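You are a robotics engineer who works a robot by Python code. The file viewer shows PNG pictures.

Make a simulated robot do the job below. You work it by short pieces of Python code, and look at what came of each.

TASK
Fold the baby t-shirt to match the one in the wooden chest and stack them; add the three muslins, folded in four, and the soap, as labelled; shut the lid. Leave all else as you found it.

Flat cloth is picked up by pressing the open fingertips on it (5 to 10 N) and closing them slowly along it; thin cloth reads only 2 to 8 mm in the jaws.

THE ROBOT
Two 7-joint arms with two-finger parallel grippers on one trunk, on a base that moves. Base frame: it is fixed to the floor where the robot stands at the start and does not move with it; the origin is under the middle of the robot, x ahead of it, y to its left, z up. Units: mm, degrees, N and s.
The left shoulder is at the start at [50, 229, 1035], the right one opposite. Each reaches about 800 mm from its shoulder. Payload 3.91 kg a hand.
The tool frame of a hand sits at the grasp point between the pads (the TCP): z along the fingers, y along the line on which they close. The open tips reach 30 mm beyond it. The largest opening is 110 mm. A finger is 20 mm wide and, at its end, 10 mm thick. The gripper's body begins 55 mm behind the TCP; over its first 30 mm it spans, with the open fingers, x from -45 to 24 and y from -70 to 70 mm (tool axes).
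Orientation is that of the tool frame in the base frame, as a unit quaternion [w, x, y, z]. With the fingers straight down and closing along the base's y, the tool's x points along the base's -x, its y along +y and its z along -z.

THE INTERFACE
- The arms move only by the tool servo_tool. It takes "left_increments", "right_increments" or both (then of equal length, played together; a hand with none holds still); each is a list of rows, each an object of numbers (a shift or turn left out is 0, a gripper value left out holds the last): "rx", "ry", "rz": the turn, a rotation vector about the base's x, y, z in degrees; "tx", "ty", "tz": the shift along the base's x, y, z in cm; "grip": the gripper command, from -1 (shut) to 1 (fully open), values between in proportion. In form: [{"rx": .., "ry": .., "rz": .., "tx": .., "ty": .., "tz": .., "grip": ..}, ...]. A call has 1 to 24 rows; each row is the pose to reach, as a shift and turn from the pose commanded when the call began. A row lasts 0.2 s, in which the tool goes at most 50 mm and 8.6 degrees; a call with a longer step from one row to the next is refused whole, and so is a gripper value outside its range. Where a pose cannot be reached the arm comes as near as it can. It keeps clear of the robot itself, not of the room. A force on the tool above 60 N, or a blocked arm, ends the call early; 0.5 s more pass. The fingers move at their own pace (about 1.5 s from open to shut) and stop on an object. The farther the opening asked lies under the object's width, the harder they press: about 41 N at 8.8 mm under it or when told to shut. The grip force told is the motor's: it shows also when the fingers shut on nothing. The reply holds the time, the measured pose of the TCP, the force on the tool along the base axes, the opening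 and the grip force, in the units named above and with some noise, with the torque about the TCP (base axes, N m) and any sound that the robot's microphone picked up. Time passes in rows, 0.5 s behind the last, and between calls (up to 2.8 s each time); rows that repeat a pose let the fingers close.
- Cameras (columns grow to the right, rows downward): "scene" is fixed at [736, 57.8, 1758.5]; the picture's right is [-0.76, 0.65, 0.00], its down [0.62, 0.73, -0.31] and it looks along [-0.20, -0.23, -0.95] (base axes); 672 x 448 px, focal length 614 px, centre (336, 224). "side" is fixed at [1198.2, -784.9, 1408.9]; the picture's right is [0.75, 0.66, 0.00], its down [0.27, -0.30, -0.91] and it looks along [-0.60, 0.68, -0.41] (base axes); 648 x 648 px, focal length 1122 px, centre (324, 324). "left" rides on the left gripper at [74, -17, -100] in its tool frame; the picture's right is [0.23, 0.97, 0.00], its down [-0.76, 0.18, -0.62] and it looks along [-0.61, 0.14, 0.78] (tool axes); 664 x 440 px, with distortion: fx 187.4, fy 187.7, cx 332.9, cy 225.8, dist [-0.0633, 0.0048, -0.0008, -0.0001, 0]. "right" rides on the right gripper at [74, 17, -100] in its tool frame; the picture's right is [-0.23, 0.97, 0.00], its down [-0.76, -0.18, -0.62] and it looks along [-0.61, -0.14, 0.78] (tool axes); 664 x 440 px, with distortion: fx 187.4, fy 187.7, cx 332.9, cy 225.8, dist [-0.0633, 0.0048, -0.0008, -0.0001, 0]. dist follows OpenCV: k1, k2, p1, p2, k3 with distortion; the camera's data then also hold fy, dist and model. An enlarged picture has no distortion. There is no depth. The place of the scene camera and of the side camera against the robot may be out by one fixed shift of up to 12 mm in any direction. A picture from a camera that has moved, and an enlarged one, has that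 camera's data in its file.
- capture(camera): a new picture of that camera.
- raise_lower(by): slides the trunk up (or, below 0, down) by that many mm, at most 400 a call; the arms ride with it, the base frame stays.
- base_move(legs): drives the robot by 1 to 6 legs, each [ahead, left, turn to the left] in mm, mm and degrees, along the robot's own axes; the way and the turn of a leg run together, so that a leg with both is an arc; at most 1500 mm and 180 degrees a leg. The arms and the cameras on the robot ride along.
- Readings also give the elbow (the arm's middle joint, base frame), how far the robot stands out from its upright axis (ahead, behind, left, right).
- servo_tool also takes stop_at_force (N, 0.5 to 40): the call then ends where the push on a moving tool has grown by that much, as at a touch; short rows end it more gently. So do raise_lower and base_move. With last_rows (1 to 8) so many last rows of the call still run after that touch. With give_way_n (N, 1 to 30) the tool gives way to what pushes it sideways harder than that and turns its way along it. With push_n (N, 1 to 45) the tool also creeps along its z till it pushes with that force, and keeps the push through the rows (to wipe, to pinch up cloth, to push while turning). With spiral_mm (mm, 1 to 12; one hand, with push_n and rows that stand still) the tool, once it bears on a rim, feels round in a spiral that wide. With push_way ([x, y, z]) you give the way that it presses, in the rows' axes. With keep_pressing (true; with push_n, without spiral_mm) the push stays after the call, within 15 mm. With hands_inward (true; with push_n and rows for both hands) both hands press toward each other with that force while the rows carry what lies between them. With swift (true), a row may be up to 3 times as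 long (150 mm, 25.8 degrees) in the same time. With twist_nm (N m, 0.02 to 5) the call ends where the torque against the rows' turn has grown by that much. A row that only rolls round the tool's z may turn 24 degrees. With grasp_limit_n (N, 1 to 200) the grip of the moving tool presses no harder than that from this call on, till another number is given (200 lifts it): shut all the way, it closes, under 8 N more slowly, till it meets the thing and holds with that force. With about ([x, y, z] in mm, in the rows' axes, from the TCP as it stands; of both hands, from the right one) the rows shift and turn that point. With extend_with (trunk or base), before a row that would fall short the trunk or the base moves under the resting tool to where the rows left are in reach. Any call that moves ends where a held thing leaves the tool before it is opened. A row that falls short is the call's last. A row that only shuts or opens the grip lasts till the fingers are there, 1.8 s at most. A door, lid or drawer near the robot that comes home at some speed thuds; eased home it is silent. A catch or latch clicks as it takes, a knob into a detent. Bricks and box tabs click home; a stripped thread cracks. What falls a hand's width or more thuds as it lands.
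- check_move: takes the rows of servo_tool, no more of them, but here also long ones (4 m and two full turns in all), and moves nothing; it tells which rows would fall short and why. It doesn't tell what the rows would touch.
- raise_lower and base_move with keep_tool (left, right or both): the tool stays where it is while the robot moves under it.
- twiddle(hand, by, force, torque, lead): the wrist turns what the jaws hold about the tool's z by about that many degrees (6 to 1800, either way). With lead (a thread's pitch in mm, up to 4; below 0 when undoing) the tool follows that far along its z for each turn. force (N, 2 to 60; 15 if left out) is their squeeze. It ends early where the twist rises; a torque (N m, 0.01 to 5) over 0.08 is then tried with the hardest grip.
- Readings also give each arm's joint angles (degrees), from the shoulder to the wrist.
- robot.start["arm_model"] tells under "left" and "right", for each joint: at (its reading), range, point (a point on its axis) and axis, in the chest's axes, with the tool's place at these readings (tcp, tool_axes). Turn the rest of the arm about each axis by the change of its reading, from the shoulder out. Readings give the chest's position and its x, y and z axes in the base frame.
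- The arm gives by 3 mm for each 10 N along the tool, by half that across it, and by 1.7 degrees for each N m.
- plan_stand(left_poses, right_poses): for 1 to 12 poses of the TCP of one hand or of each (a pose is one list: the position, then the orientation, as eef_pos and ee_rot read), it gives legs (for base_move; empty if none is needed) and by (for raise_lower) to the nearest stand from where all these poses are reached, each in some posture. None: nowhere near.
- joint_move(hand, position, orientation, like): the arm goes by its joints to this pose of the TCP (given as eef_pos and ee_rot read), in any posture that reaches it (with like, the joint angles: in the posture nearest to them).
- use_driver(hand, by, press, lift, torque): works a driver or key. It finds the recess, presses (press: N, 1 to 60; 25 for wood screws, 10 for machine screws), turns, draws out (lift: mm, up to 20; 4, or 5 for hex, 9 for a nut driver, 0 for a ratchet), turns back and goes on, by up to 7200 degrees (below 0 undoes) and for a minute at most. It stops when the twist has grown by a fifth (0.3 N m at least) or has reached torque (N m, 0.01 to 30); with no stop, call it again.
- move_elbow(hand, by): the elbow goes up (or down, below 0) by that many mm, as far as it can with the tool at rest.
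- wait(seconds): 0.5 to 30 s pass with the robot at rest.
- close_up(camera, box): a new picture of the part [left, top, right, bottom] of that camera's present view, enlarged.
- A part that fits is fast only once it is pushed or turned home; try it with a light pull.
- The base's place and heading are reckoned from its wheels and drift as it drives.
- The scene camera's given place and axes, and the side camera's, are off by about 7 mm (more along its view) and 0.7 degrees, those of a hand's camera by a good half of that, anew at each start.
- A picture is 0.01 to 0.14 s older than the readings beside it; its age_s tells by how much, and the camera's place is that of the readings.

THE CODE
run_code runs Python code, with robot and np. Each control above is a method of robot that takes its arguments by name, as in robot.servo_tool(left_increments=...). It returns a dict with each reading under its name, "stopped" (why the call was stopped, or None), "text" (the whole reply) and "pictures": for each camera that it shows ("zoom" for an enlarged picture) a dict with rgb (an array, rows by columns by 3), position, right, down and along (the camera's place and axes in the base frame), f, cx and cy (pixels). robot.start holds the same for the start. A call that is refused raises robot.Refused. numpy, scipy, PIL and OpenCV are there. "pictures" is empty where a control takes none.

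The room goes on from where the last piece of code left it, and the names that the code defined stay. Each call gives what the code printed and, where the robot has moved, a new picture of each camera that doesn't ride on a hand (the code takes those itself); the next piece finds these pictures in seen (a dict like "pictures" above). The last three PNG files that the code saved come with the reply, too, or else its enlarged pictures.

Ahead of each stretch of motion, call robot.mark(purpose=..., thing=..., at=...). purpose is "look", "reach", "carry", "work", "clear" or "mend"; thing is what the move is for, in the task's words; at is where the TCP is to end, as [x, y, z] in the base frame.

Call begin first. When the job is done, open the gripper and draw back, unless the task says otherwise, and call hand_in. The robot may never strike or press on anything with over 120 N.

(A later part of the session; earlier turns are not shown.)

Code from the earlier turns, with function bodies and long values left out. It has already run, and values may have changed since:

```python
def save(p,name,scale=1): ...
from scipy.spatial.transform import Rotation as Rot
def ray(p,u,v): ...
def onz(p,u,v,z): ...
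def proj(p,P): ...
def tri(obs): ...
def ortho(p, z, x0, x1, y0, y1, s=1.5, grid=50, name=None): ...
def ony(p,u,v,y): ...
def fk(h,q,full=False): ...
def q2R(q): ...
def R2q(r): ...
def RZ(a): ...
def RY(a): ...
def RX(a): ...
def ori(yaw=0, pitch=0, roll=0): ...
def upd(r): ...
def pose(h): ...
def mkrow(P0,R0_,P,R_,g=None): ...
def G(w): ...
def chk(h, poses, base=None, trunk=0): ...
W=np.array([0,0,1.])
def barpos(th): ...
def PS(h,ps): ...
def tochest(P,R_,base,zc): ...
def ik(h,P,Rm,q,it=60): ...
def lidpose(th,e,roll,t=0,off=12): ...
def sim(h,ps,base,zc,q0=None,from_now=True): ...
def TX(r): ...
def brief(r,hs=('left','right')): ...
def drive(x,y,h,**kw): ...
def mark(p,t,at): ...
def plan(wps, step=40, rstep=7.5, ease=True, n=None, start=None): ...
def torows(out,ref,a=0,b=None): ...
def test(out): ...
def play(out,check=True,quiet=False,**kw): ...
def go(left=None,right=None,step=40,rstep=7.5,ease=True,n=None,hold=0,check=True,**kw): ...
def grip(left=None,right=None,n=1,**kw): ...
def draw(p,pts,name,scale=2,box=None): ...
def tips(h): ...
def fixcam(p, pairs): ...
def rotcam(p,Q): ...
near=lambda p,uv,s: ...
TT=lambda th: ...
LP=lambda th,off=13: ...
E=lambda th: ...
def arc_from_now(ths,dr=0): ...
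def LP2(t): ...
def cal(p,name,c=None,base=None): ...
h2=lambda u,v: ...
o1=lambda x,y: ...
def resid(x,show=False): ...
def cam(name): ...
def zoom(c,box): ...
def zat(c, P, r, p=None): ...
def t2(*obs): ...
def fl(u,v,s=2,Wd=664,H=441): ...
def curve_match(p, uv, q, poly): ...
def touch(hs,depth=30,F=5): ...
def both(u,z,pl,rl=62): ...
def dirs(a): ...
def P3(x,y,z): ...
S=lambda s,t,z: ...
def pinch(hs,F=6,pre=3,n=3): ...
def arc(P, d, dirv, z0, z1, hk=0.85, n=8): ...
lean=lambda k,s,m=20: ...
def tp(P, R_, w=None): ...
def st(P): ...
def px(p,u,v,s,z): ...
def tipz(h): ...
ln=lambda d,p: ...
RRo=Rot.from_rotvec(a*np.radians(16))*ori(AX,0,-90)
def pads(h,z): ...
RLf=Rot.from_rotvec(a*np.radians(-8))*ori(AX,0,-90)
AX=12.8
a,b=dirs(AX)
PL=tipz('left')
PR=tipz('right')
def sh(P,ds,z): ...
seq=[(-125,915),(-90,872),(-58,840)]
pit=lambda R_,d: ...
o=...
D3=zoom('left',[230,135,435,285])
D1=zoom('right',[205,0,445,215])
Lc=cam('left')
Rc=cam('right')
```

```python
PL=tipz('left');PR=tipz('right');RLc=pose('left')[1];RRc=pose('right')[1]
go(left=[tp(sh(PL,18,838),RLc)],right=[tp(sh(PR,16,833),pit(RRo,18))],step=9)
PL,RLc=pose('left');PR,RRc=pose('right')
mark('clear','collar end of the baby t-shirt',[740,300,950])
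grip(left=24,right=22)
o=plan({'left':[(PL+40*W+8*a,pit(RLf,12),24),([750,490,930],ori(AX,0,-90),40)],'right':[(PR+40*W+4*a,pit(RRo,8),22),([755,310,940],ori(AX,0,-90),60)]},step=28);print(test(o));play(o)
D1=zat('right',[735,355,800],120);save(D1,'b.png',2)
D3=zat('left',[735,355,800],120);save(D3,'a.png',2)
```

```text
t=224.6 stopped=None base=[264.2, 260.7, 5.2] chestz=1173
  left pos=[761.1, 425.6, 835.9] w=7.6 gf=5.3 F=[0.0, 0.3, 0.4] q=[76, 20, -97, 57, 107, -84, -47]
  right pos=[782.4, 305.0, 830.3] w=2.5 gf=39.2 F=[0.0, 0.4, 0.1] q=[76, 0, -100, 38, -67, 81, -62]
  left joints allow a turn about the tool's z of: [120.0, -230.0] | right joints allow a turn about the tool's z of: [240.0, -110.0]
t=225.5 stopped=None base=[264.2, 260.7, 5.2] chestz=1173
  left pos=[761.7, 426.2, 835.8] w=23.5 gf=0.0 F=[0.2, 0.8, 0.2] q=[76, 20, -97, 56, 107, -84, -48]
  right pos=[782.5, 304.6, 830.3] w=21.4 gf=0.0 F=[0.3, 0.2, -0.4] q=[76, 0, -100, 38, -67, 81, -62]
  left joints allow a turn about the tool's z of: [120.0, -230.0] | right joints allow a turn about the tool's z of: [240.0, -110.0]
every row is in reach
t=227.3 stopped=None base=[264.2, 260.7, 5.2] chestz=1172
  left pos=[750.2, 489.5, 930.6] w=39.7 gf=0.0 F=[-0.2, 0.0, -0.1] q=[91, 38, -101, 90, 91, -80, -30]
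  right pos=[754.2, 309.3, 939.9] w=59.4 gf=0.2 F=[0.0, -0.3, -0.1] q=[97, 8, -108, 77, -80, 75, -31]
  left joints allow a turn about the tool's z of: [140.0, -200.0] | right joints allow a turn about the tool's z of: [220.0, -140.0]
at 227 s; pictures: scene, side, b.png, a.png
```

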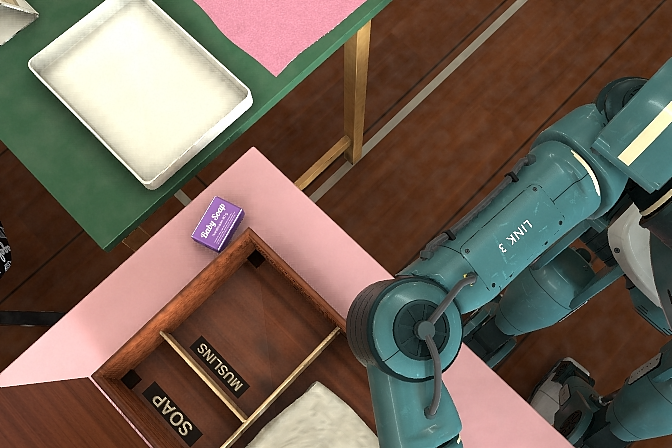

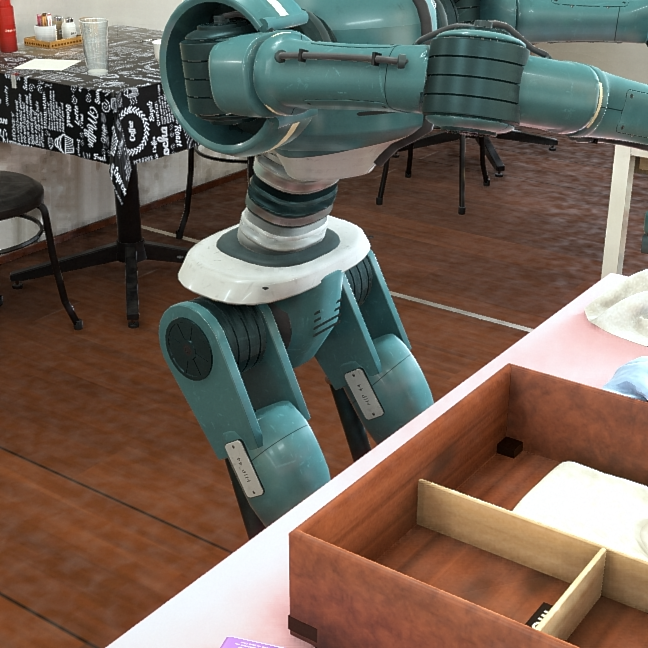

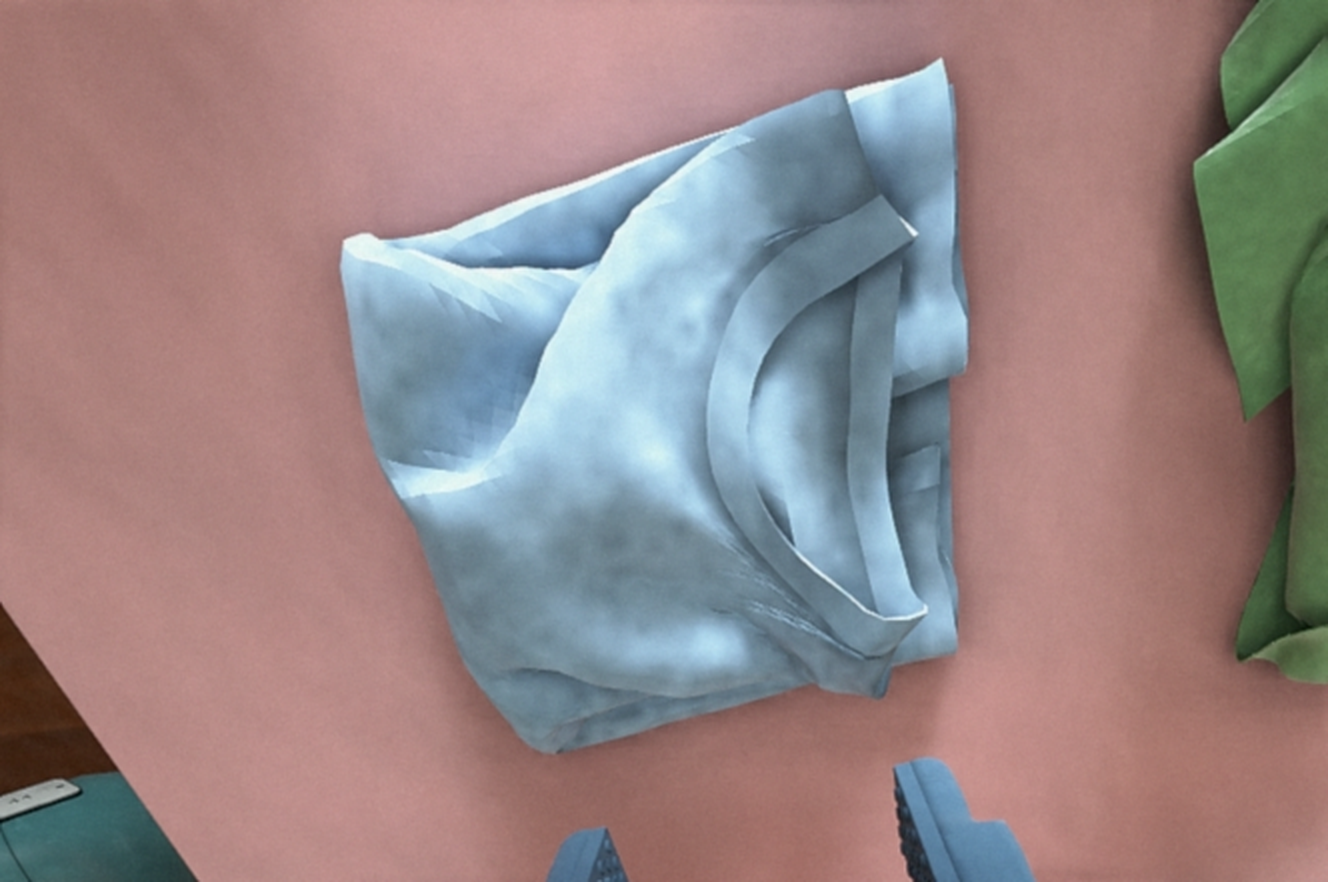

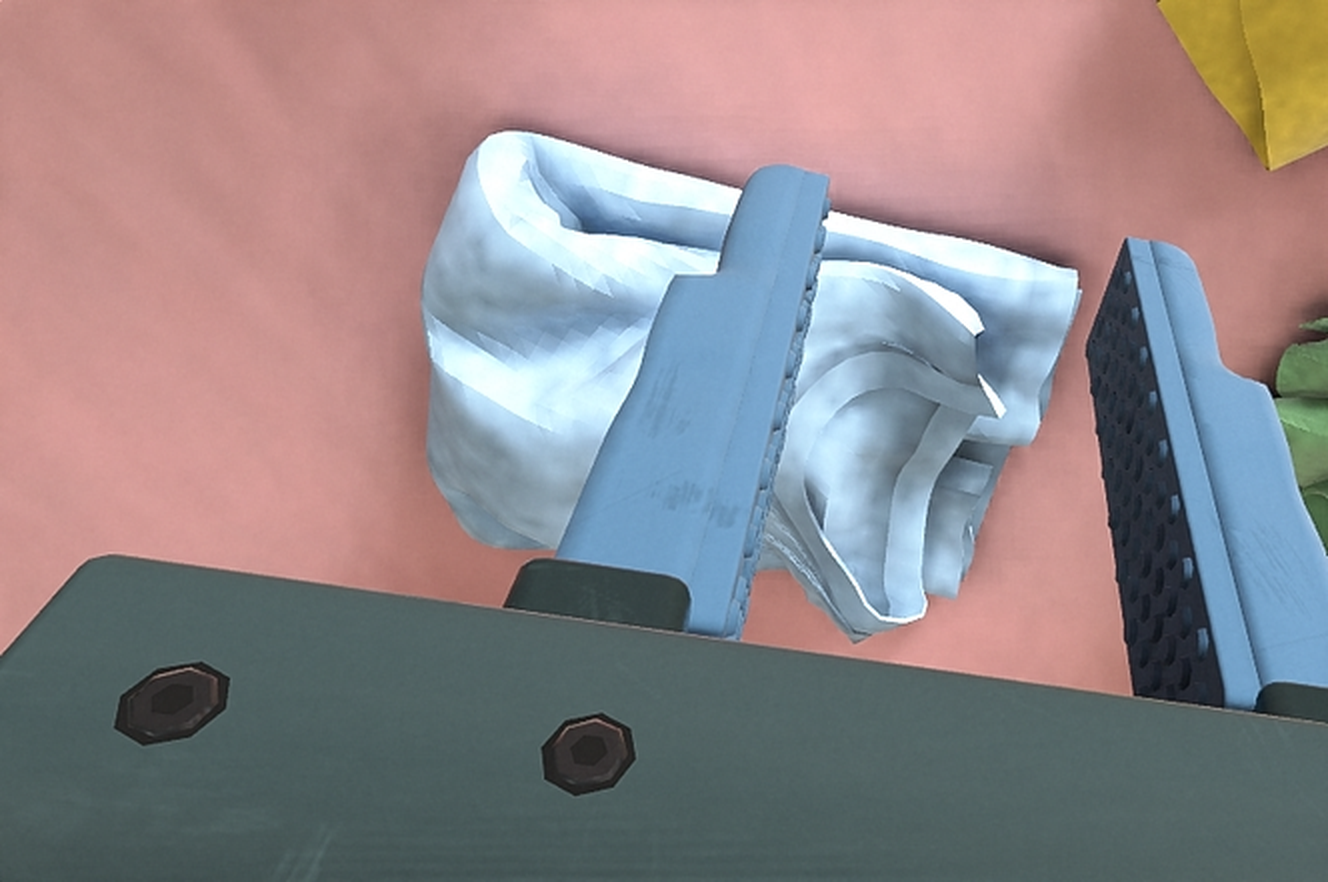

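```python
def T2(p,uv,q,uv2):
    X,r=tri([(p,*h2(*uv)),(q,*h2(*uv2))]);return st(X),round(X[2]),r[0]
print('hem L',T2(D1,(942,58),D3,(1077,270)))
print('shoulder L',T2(D1,(845,90),D3,(984,331)))
print('neck L',T2(D1,(917,235),D3,(1005,416)))
print('neck R',T2(D1,(927,611),D3,(925,612)))
print('shoulder R',T2(D1,(881,698),D3,(857,642)))
print('hem R',T2(D1,(957,654),D3,(958,594)))
print('front neck',T2(D1,(749,420),D3,(803,480)))
print('fold mid',T2(D1,(400,497),D3,(430,365)))
print('fold L',T2(D1,(343,250),D3,(480,190)))
ortho(D1,805,620,860,260,480,s=4,name='a.png');
```

```text
hem L ((333, 71), 794, 3.8)
shoulder L ((308, 66), 822, 4.9)
neck L ((320, 42), 822, 4.2)
neck R ((316, -36), 822, 3.7)
shoulder R ((300, -59), 819, 3.0)
hem R ((330, -60), 792, 3.9)
front neck ((275, 19), 833, 2.8)
fold mid ((181, 24), 821, 2.8)
fold L ((191, 70), 811, 3.7)
at 227 s; pictures: a.png
```

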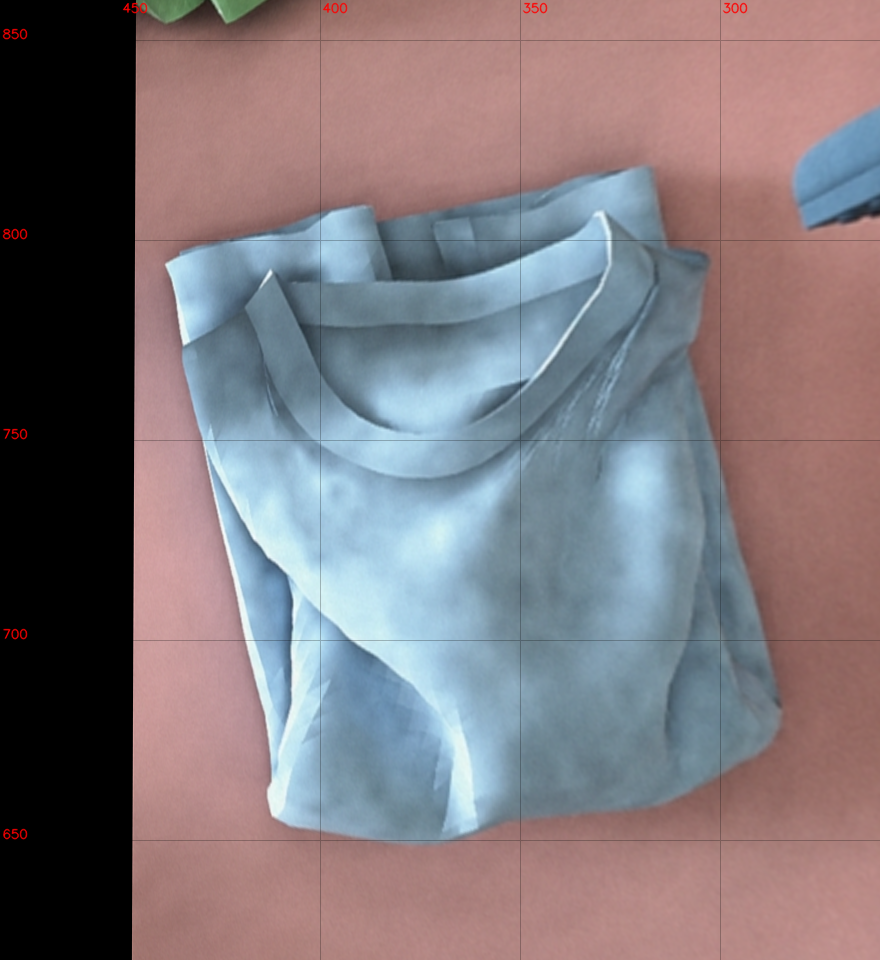

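```python
AX=12.0;a,b=dirs(12.8)
def tilt(R_,d): return Rot.from_rotvec(a*np.radians(d))*R_
for ll in (4,6,8):
    RL2=tilt(ori(AX,0,-90),-ll);RR2=tilt(ori(AX,0,-270),ll)
    o=plan({'left':[tp(S(300,110,920),ori(AX,0,-90),60),tp(S(313,75,900),RL2,60),tp(S(313,57,825),RL2,60)],'right':[tp(S(300,-70,935),ori(AX,0,-180),60),tp(S(307,-55,900),RR2,60),tp(S(307,-46,820),RR2,60)]},step=25,rstep=8)
    print(ll,test(o))
```

```text
4 right hand would fall short: row 21, 22, 23, 24 (row 21: joint 7 at its end (1 is at the shoulder); short by 3.0 mm and 48.0 degrees; another posture of the arm reaches the last pose; with extend_with the robot looks for a place from which the rows are in reach)
6 right hand would fall short: row 21, 22, 23, 24 (row 21: joint 7 at its end (1 is at the shoulder); short by 3.0 mm and 48.0 degrees; another posture of the arm reaches the last pose; with extend_with the robot looks for a place from which the rows are in reach)
8 right hand would fall short: row 21, 22, 23, 24 (row 21: joint 7 at its end (1 is at the shoulder); short by 3.0 mm and 48.0 degrees; another posture of the arm reaches the last pose; with extend_with the robot looks for a place from which the rows are in reach)
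at 227 s; pictures: scene, side
```

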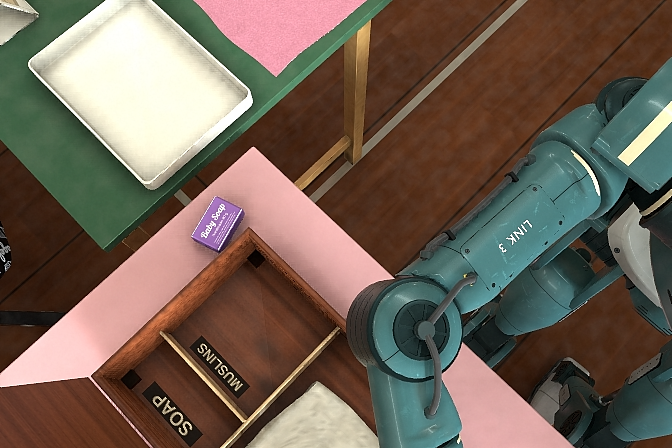

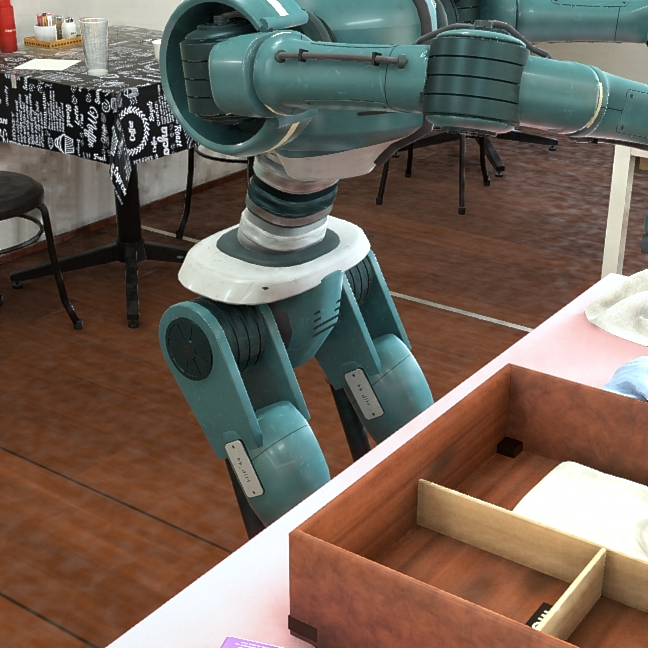

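```python
def torows(out,ref,a_=0,b_=None):
    res={}
    for h,rows in out.items():
        rr=[];prev=np.zeros(3)
        for P,R_,g in rows[a_:b_]:
            r=mkrow(*ref[h],P,R_,None if g is None else G(g));v=np.array([r['rx'],r['ry'],r['rz']]);n=np.linalg.norm(v)
            if n>1e-6:
                alt=v*(n-360)/n
                if np.linalg.norm(alt-prev)<np.linalg.norm(v-prev): v=alt
            r['rx'],r['ry'],r['rz']=map(float,v);prev=v;rr.append(r)
        res[h+'_increments']=rr
    return res
for ll in (3,5,8):
    RL2=tilt(ori(AX,0,-90),-ll);RR2=tilt(ori(AX,0,-270),ll)
    o=plan({'left':[tp(S(300,110,920),ori(AX,0,-90),60),tp(S(313,75,900),RL2,60),tp(S(313,57,825),RL2,60)],'right':[tp(S(300,-70,935),ori(AX,0,-180),60),tp(S(307,-55,900),RR2,60),tp(S(307,-46,820),RR2,60)]},step=25,rstep=8)
    print(ll,test(o))
```

```text
3 every row is in reach
5 every row is in reach
8 every row is in reach
at 227 s; pictures: scene, side
```

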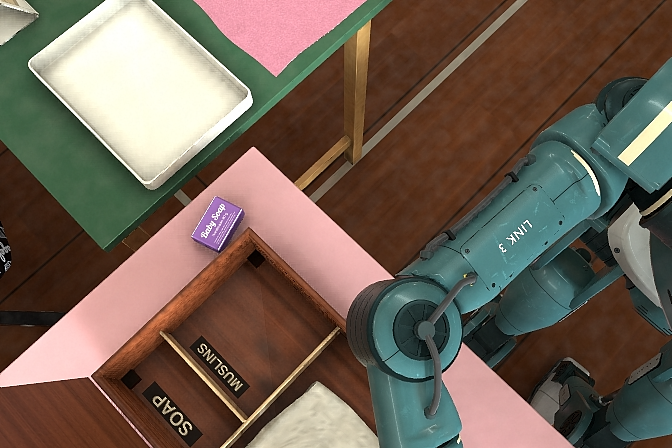

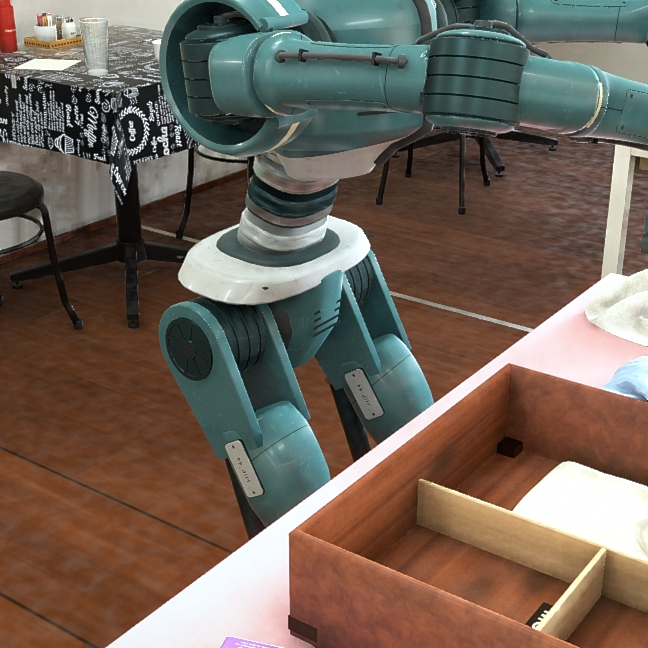

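```python
RL2=tilt(ori(AX,0,-90),-5);RR2=tilt(ori(AX,0,-270),5)
mark('reach','shoulders of the baby t-shirt',S(290,-47,832))
o=plan({'left':[tp(S(298,110,920),ori(AX,0,-90),60),tp(S(299,70,895),RL2,60),tp(S(299,55,868),RL2,60)],'right':[tp(S(290,-70,935),ori(AX,0,-180),60),tp(S(288,-55,895),RR2,60),tp(S(288,-48,865),RR2,60)]},step=25,rstep=8)
play(o)
D1=zat('left',S(295,50,810),75);draw(D1,pads('left',815),'a.png',1.5)
D2=zat('right',S(290,-45,810),75);draw(D2,pads('right',812),'b.png',1.5)
```

```text
t=233.1 stopped=None base=[264.2, 260.7, 5.2] chestz=1173
  left pos=[769.3, 421.5, 866.8] w=59.6 gf=0.0 F=[-0.5, 0.6, 0.4] q=[83, 28, -101, 81, 88, -71, -29]
  right pos=[783.2, 314.0, 864.9] w=59.4 gf=0.1 F=[0.1, 0.0, 0.0] q=[94, 2, -122, 65, -67, 60, 138]
  left joints allow a turn about the tool's z of: [140.0, -200.0] | right joints allow a turn about the tool's z of: [40.0, -310.0]
at 233 s; pictures: scene, side, a.png, b.png
```

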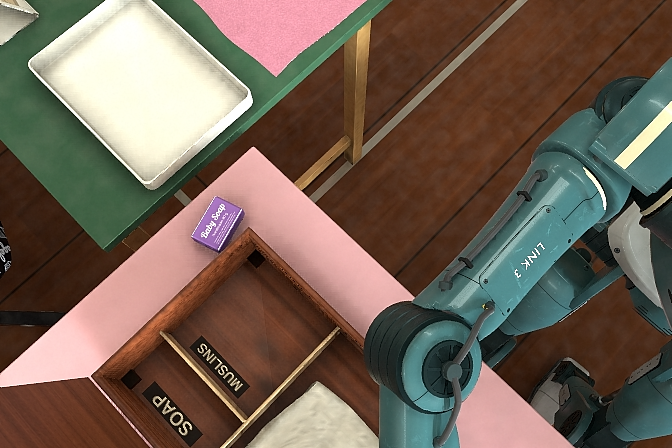

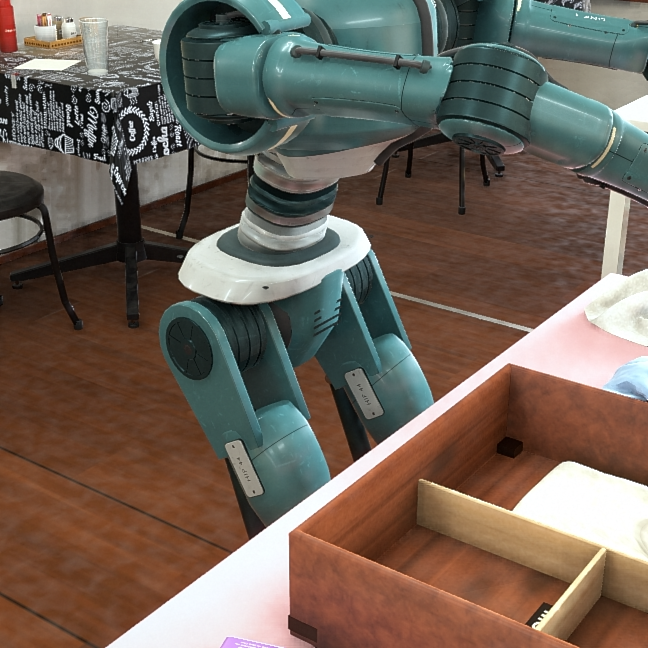

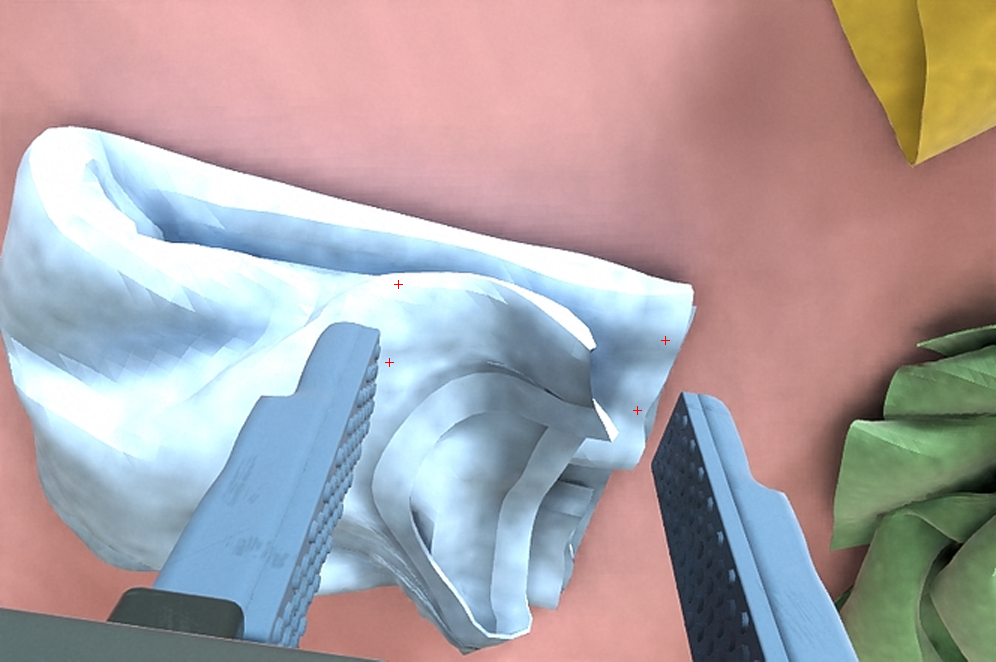

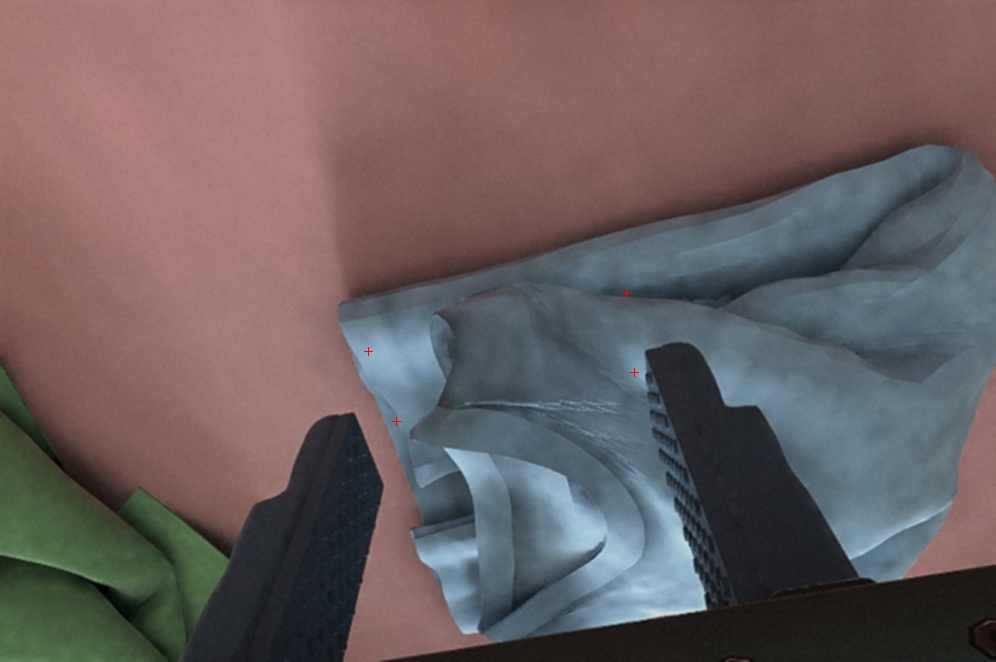

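```python
print(pose('left'),pose('right'))
p=cam('scene'); save(p,'s.png',2)
```

```text
(array([769.3, 421.5, 866.8]), Rotation.from_matrix(array([[-0.20732316,  0.97801772,  0.02232594],
                            [ 0.97498472,  0.20844206, -0.07717975],
                            [-0.08013682,  0.0057663 , -0.99676719]]))) (array([783.2, 314. , 864.9]), Rotation.from_matrix(array([[ 0.20608619, -0.97832204, -0.02035866],
                            [-0.97454117, -0.20707842,  0.08595368],
                            [-0.08830622,  0.00212649, -0.9960911 ]])))
at 233 s; pictures: s.png
```

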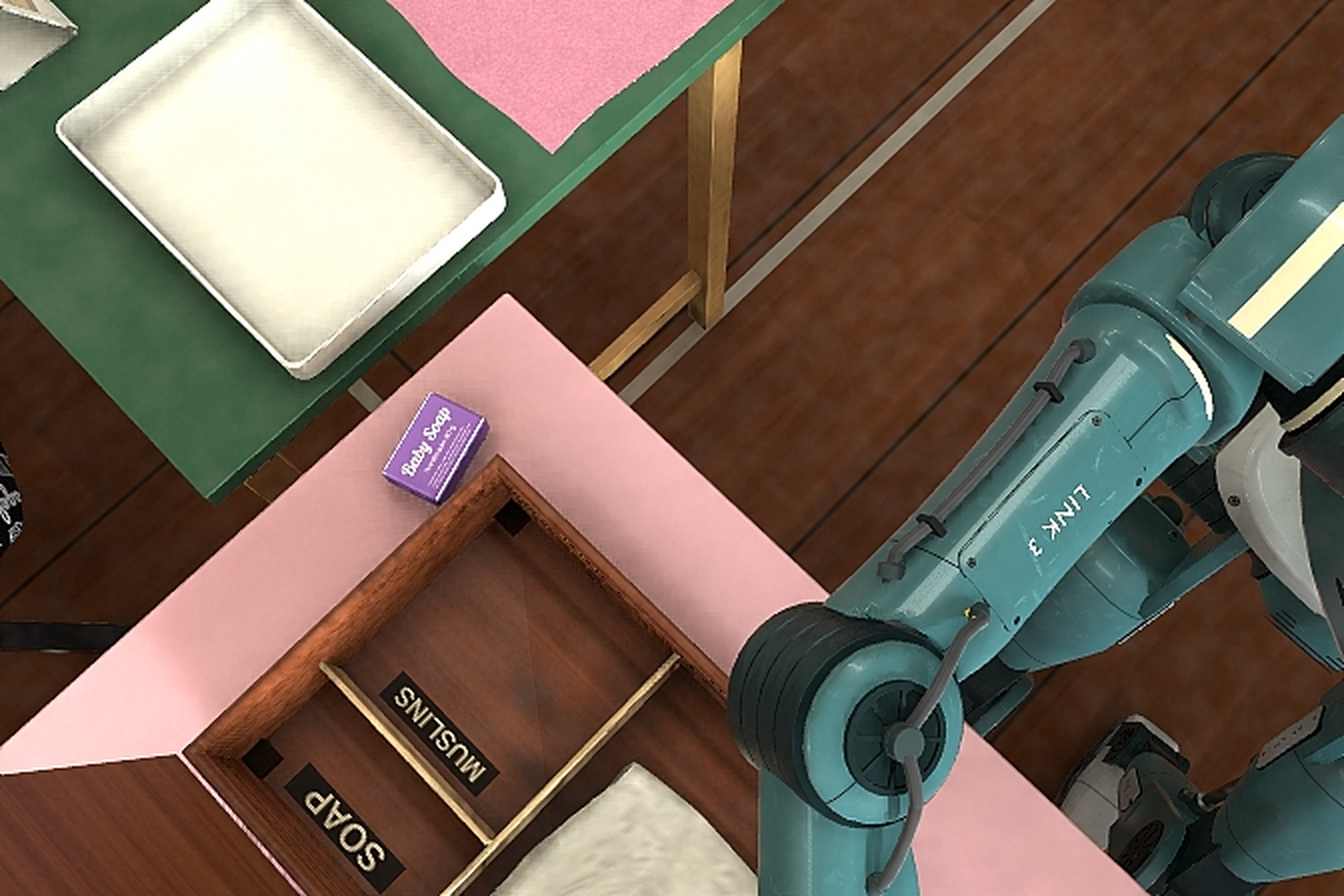

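```python
pl=cam('left');pr=cam('right')
draw(pl,pads('left',822),'l.png',2);draw(pr,pads('right',820),'r.png',2)
z=zat('side',S(250,0,800),170);save(z,'sd.png')
print(st(tipz('left')),st(tipz('right')),tipz('left'),tipz('right'))
```

```text
(299, 55) (288, -47) [769.96977826 419.18460761 866.89698418] [782.58924014 316.5786105  865.01726685]
at 233 s; pictures: l.png, r.png, sd.png
```

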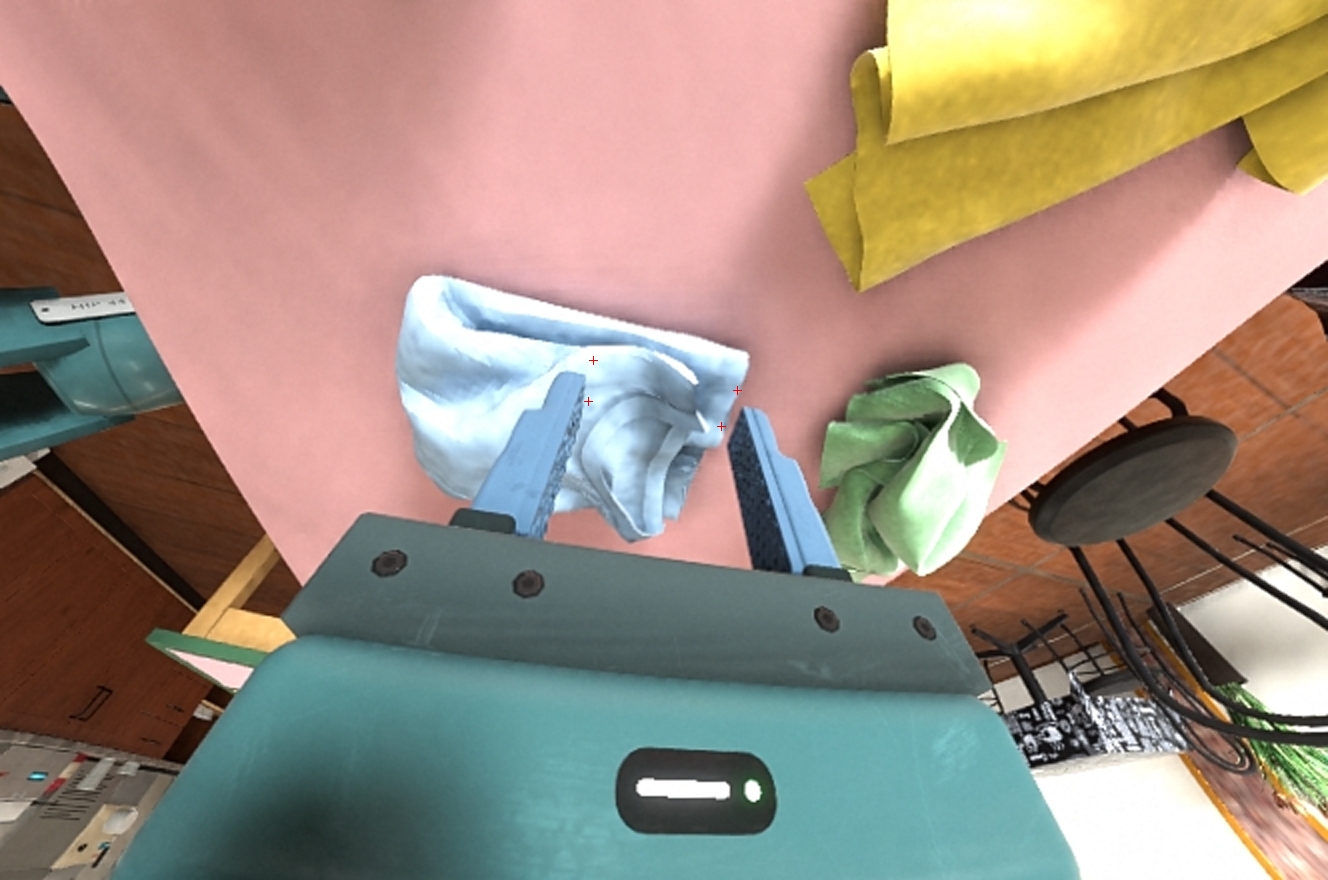

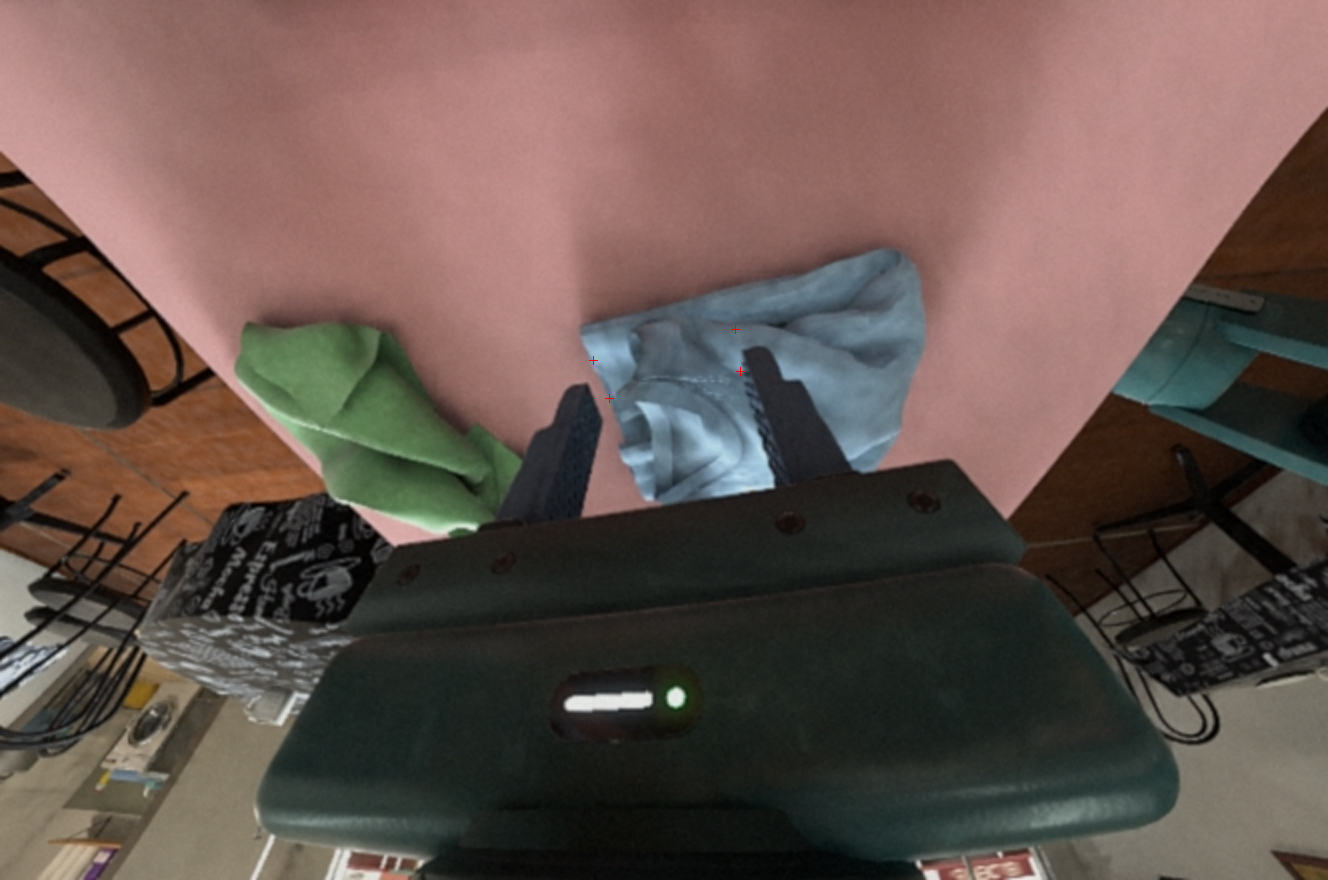

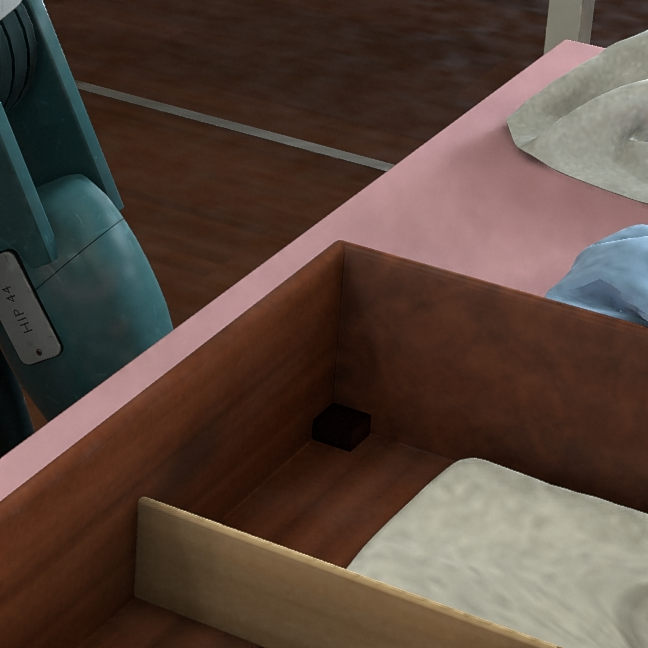

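```python
mark('work','baby t-shirt',S(298,52,835))
go(left=[tp(S(298,52,835),RL2,60)],right=[tp(S(288,-46,831),RR2,60)],step=25)
grip(left=0,right=0)
pl=cam('left');pr=cam('right');save(pl,'l.png',2);save(pr,'r.png',2)
```

```text
t=234.1 stopped=None base=[264.2, 260.7, 5.2] chestz=1173
  left pos=[769.9, 418.7, 835.1] w=59.6 gf=0.0 F=[0.0, 0.5, 0.1] q=[80, 26, -101, 78, 86, -68, -30]
  right pos=[783.0, 315.4, 831.2] w=59.4 gf=0.1 F=[0.2, -0.1, -0.1] q=[90, 1, -124, 62, -69, 57, 138]
  left joints allow a turn about the tool's z of: [140.0, -200.0] | right joints allow a turn about the tool's z of: [40.0, -310.0]
t=239.2 stopped=None base=[264.2, 260.7, 5.2] chestz=1173
  left pos=[769.8, 418.4, 835.0] w=4.2 gf=8.7 F=[-0.1, 0.4, 0.2] q=[79, 26, -101, 78, 86, -68, -30]
  right pos=[782.8, 315.5, 831.1] w=3.6 gf=7.5 F=[0.0, -0.1, -0.1] q=[90, 1, -124, 62, -69, 57, 137]
  left joints allow a turn about the tool's z of: [140.0, -200.0] | right joints allow a turn about the tool's z of: [40.0, -310.0]
at 239 s; pictures: scene, side, l.png, r.png
```

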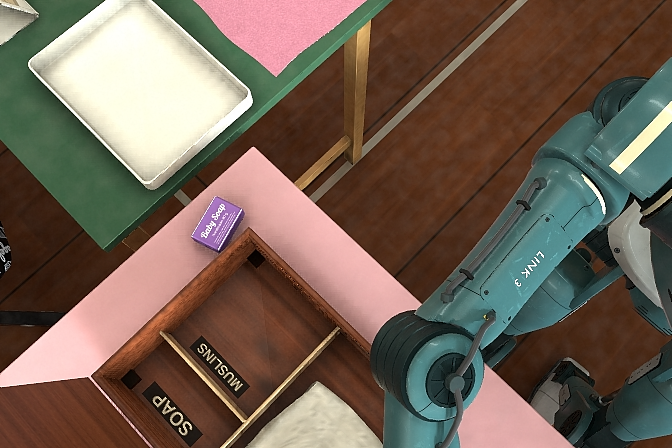

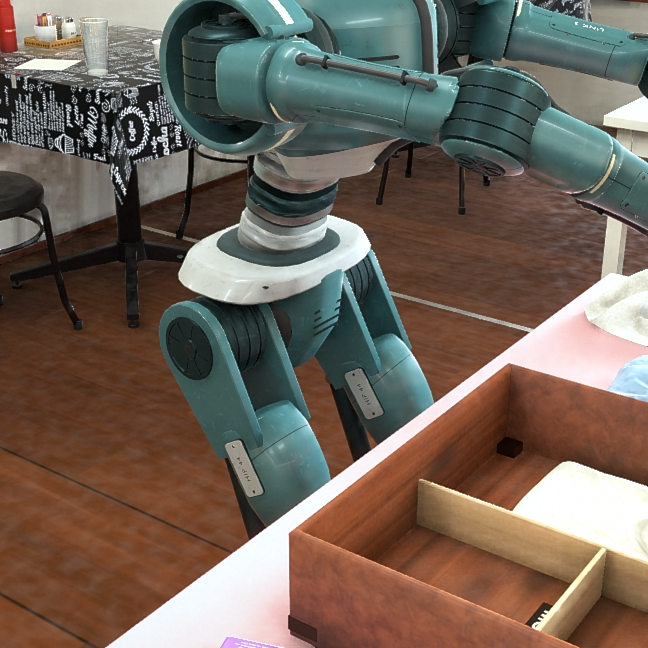

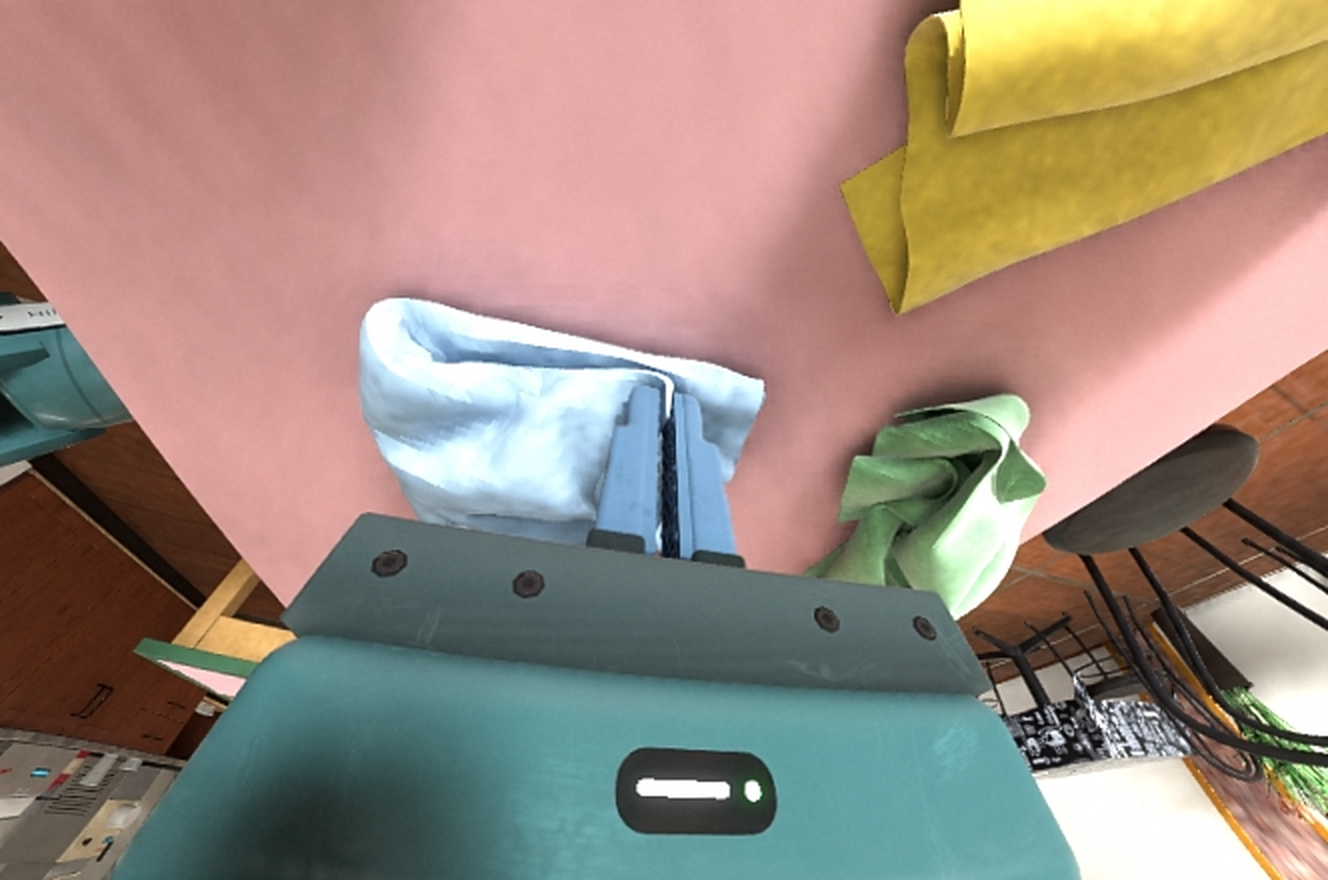

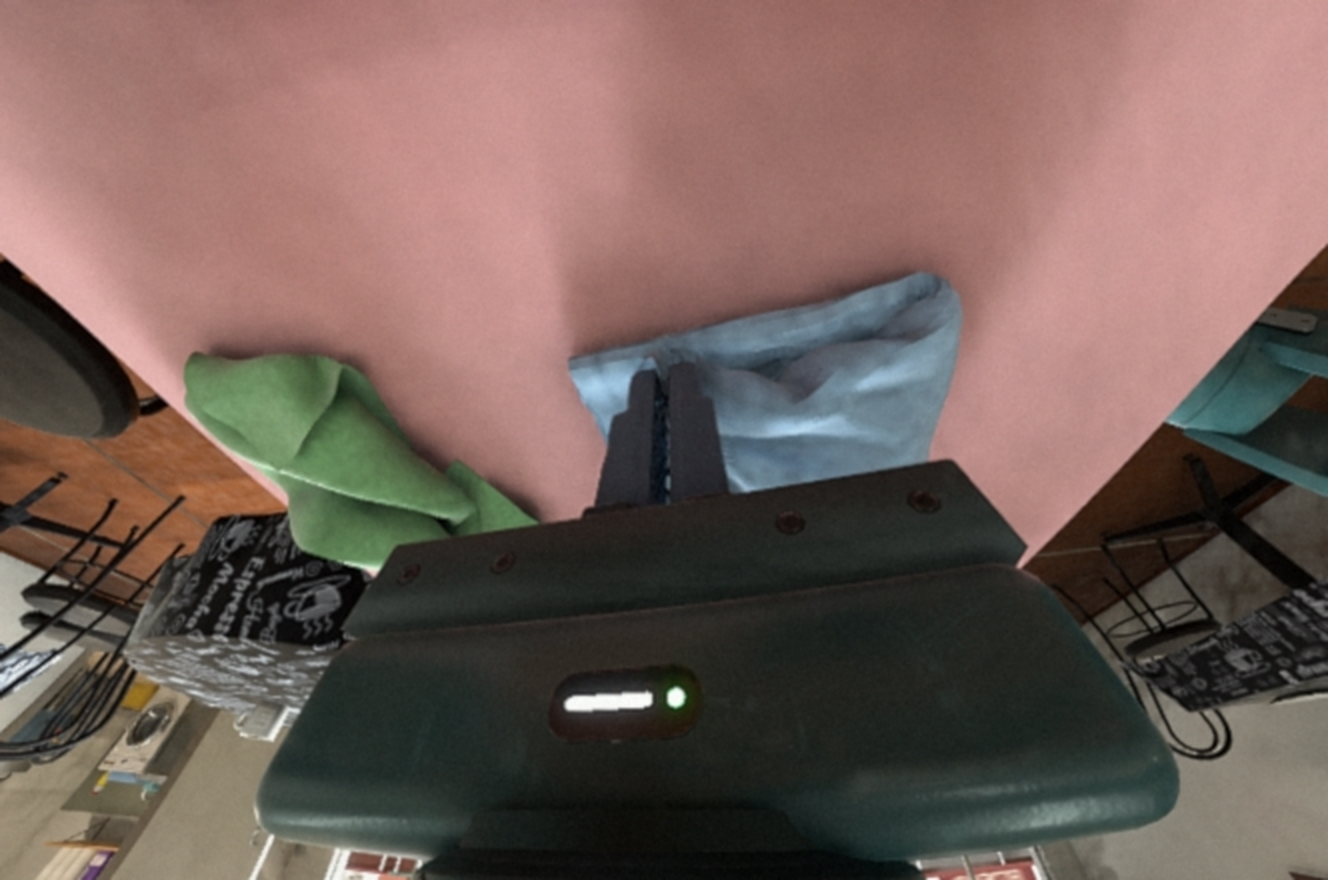

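```python
mark('work','baby t-shirt',S(326,55,835))
go(left=[tp(S(312,54,845),RL2),tp(S(326,55,835),RL2)],right=[tp(S(304,-49,841),RR2),tp(S(319,-51,831),RR2)],step=12)
pl=cam('left');pr=cam('right');save(pl,'l.png',2);save(pr,'r.png',2)
```

```text
t=240.7 stopped=None base=[264.2, 260.7, 5.2] chestz=1172
  left pos=[796.1, 427.4, 835.4] w=4.2 gf=8.5 F=[0.0, -0.2, 0.7] q=[80, 23, -102, 70, 90, -68, -36]
  right pos=[814.2, 317.5, 830.4] w=3.6 gf=8.1 F=[-0.2, 0.2, -0.2] q=[86, -2, -121, 49, -66, 62, 129]
  left joints allow a turn about the tool's z of: [130.0, -210.0] | right joints allow a turn about the tool's z of: [40.0, -300.0]
at 241 s; pictures: scene, side, l.png, r.png
```

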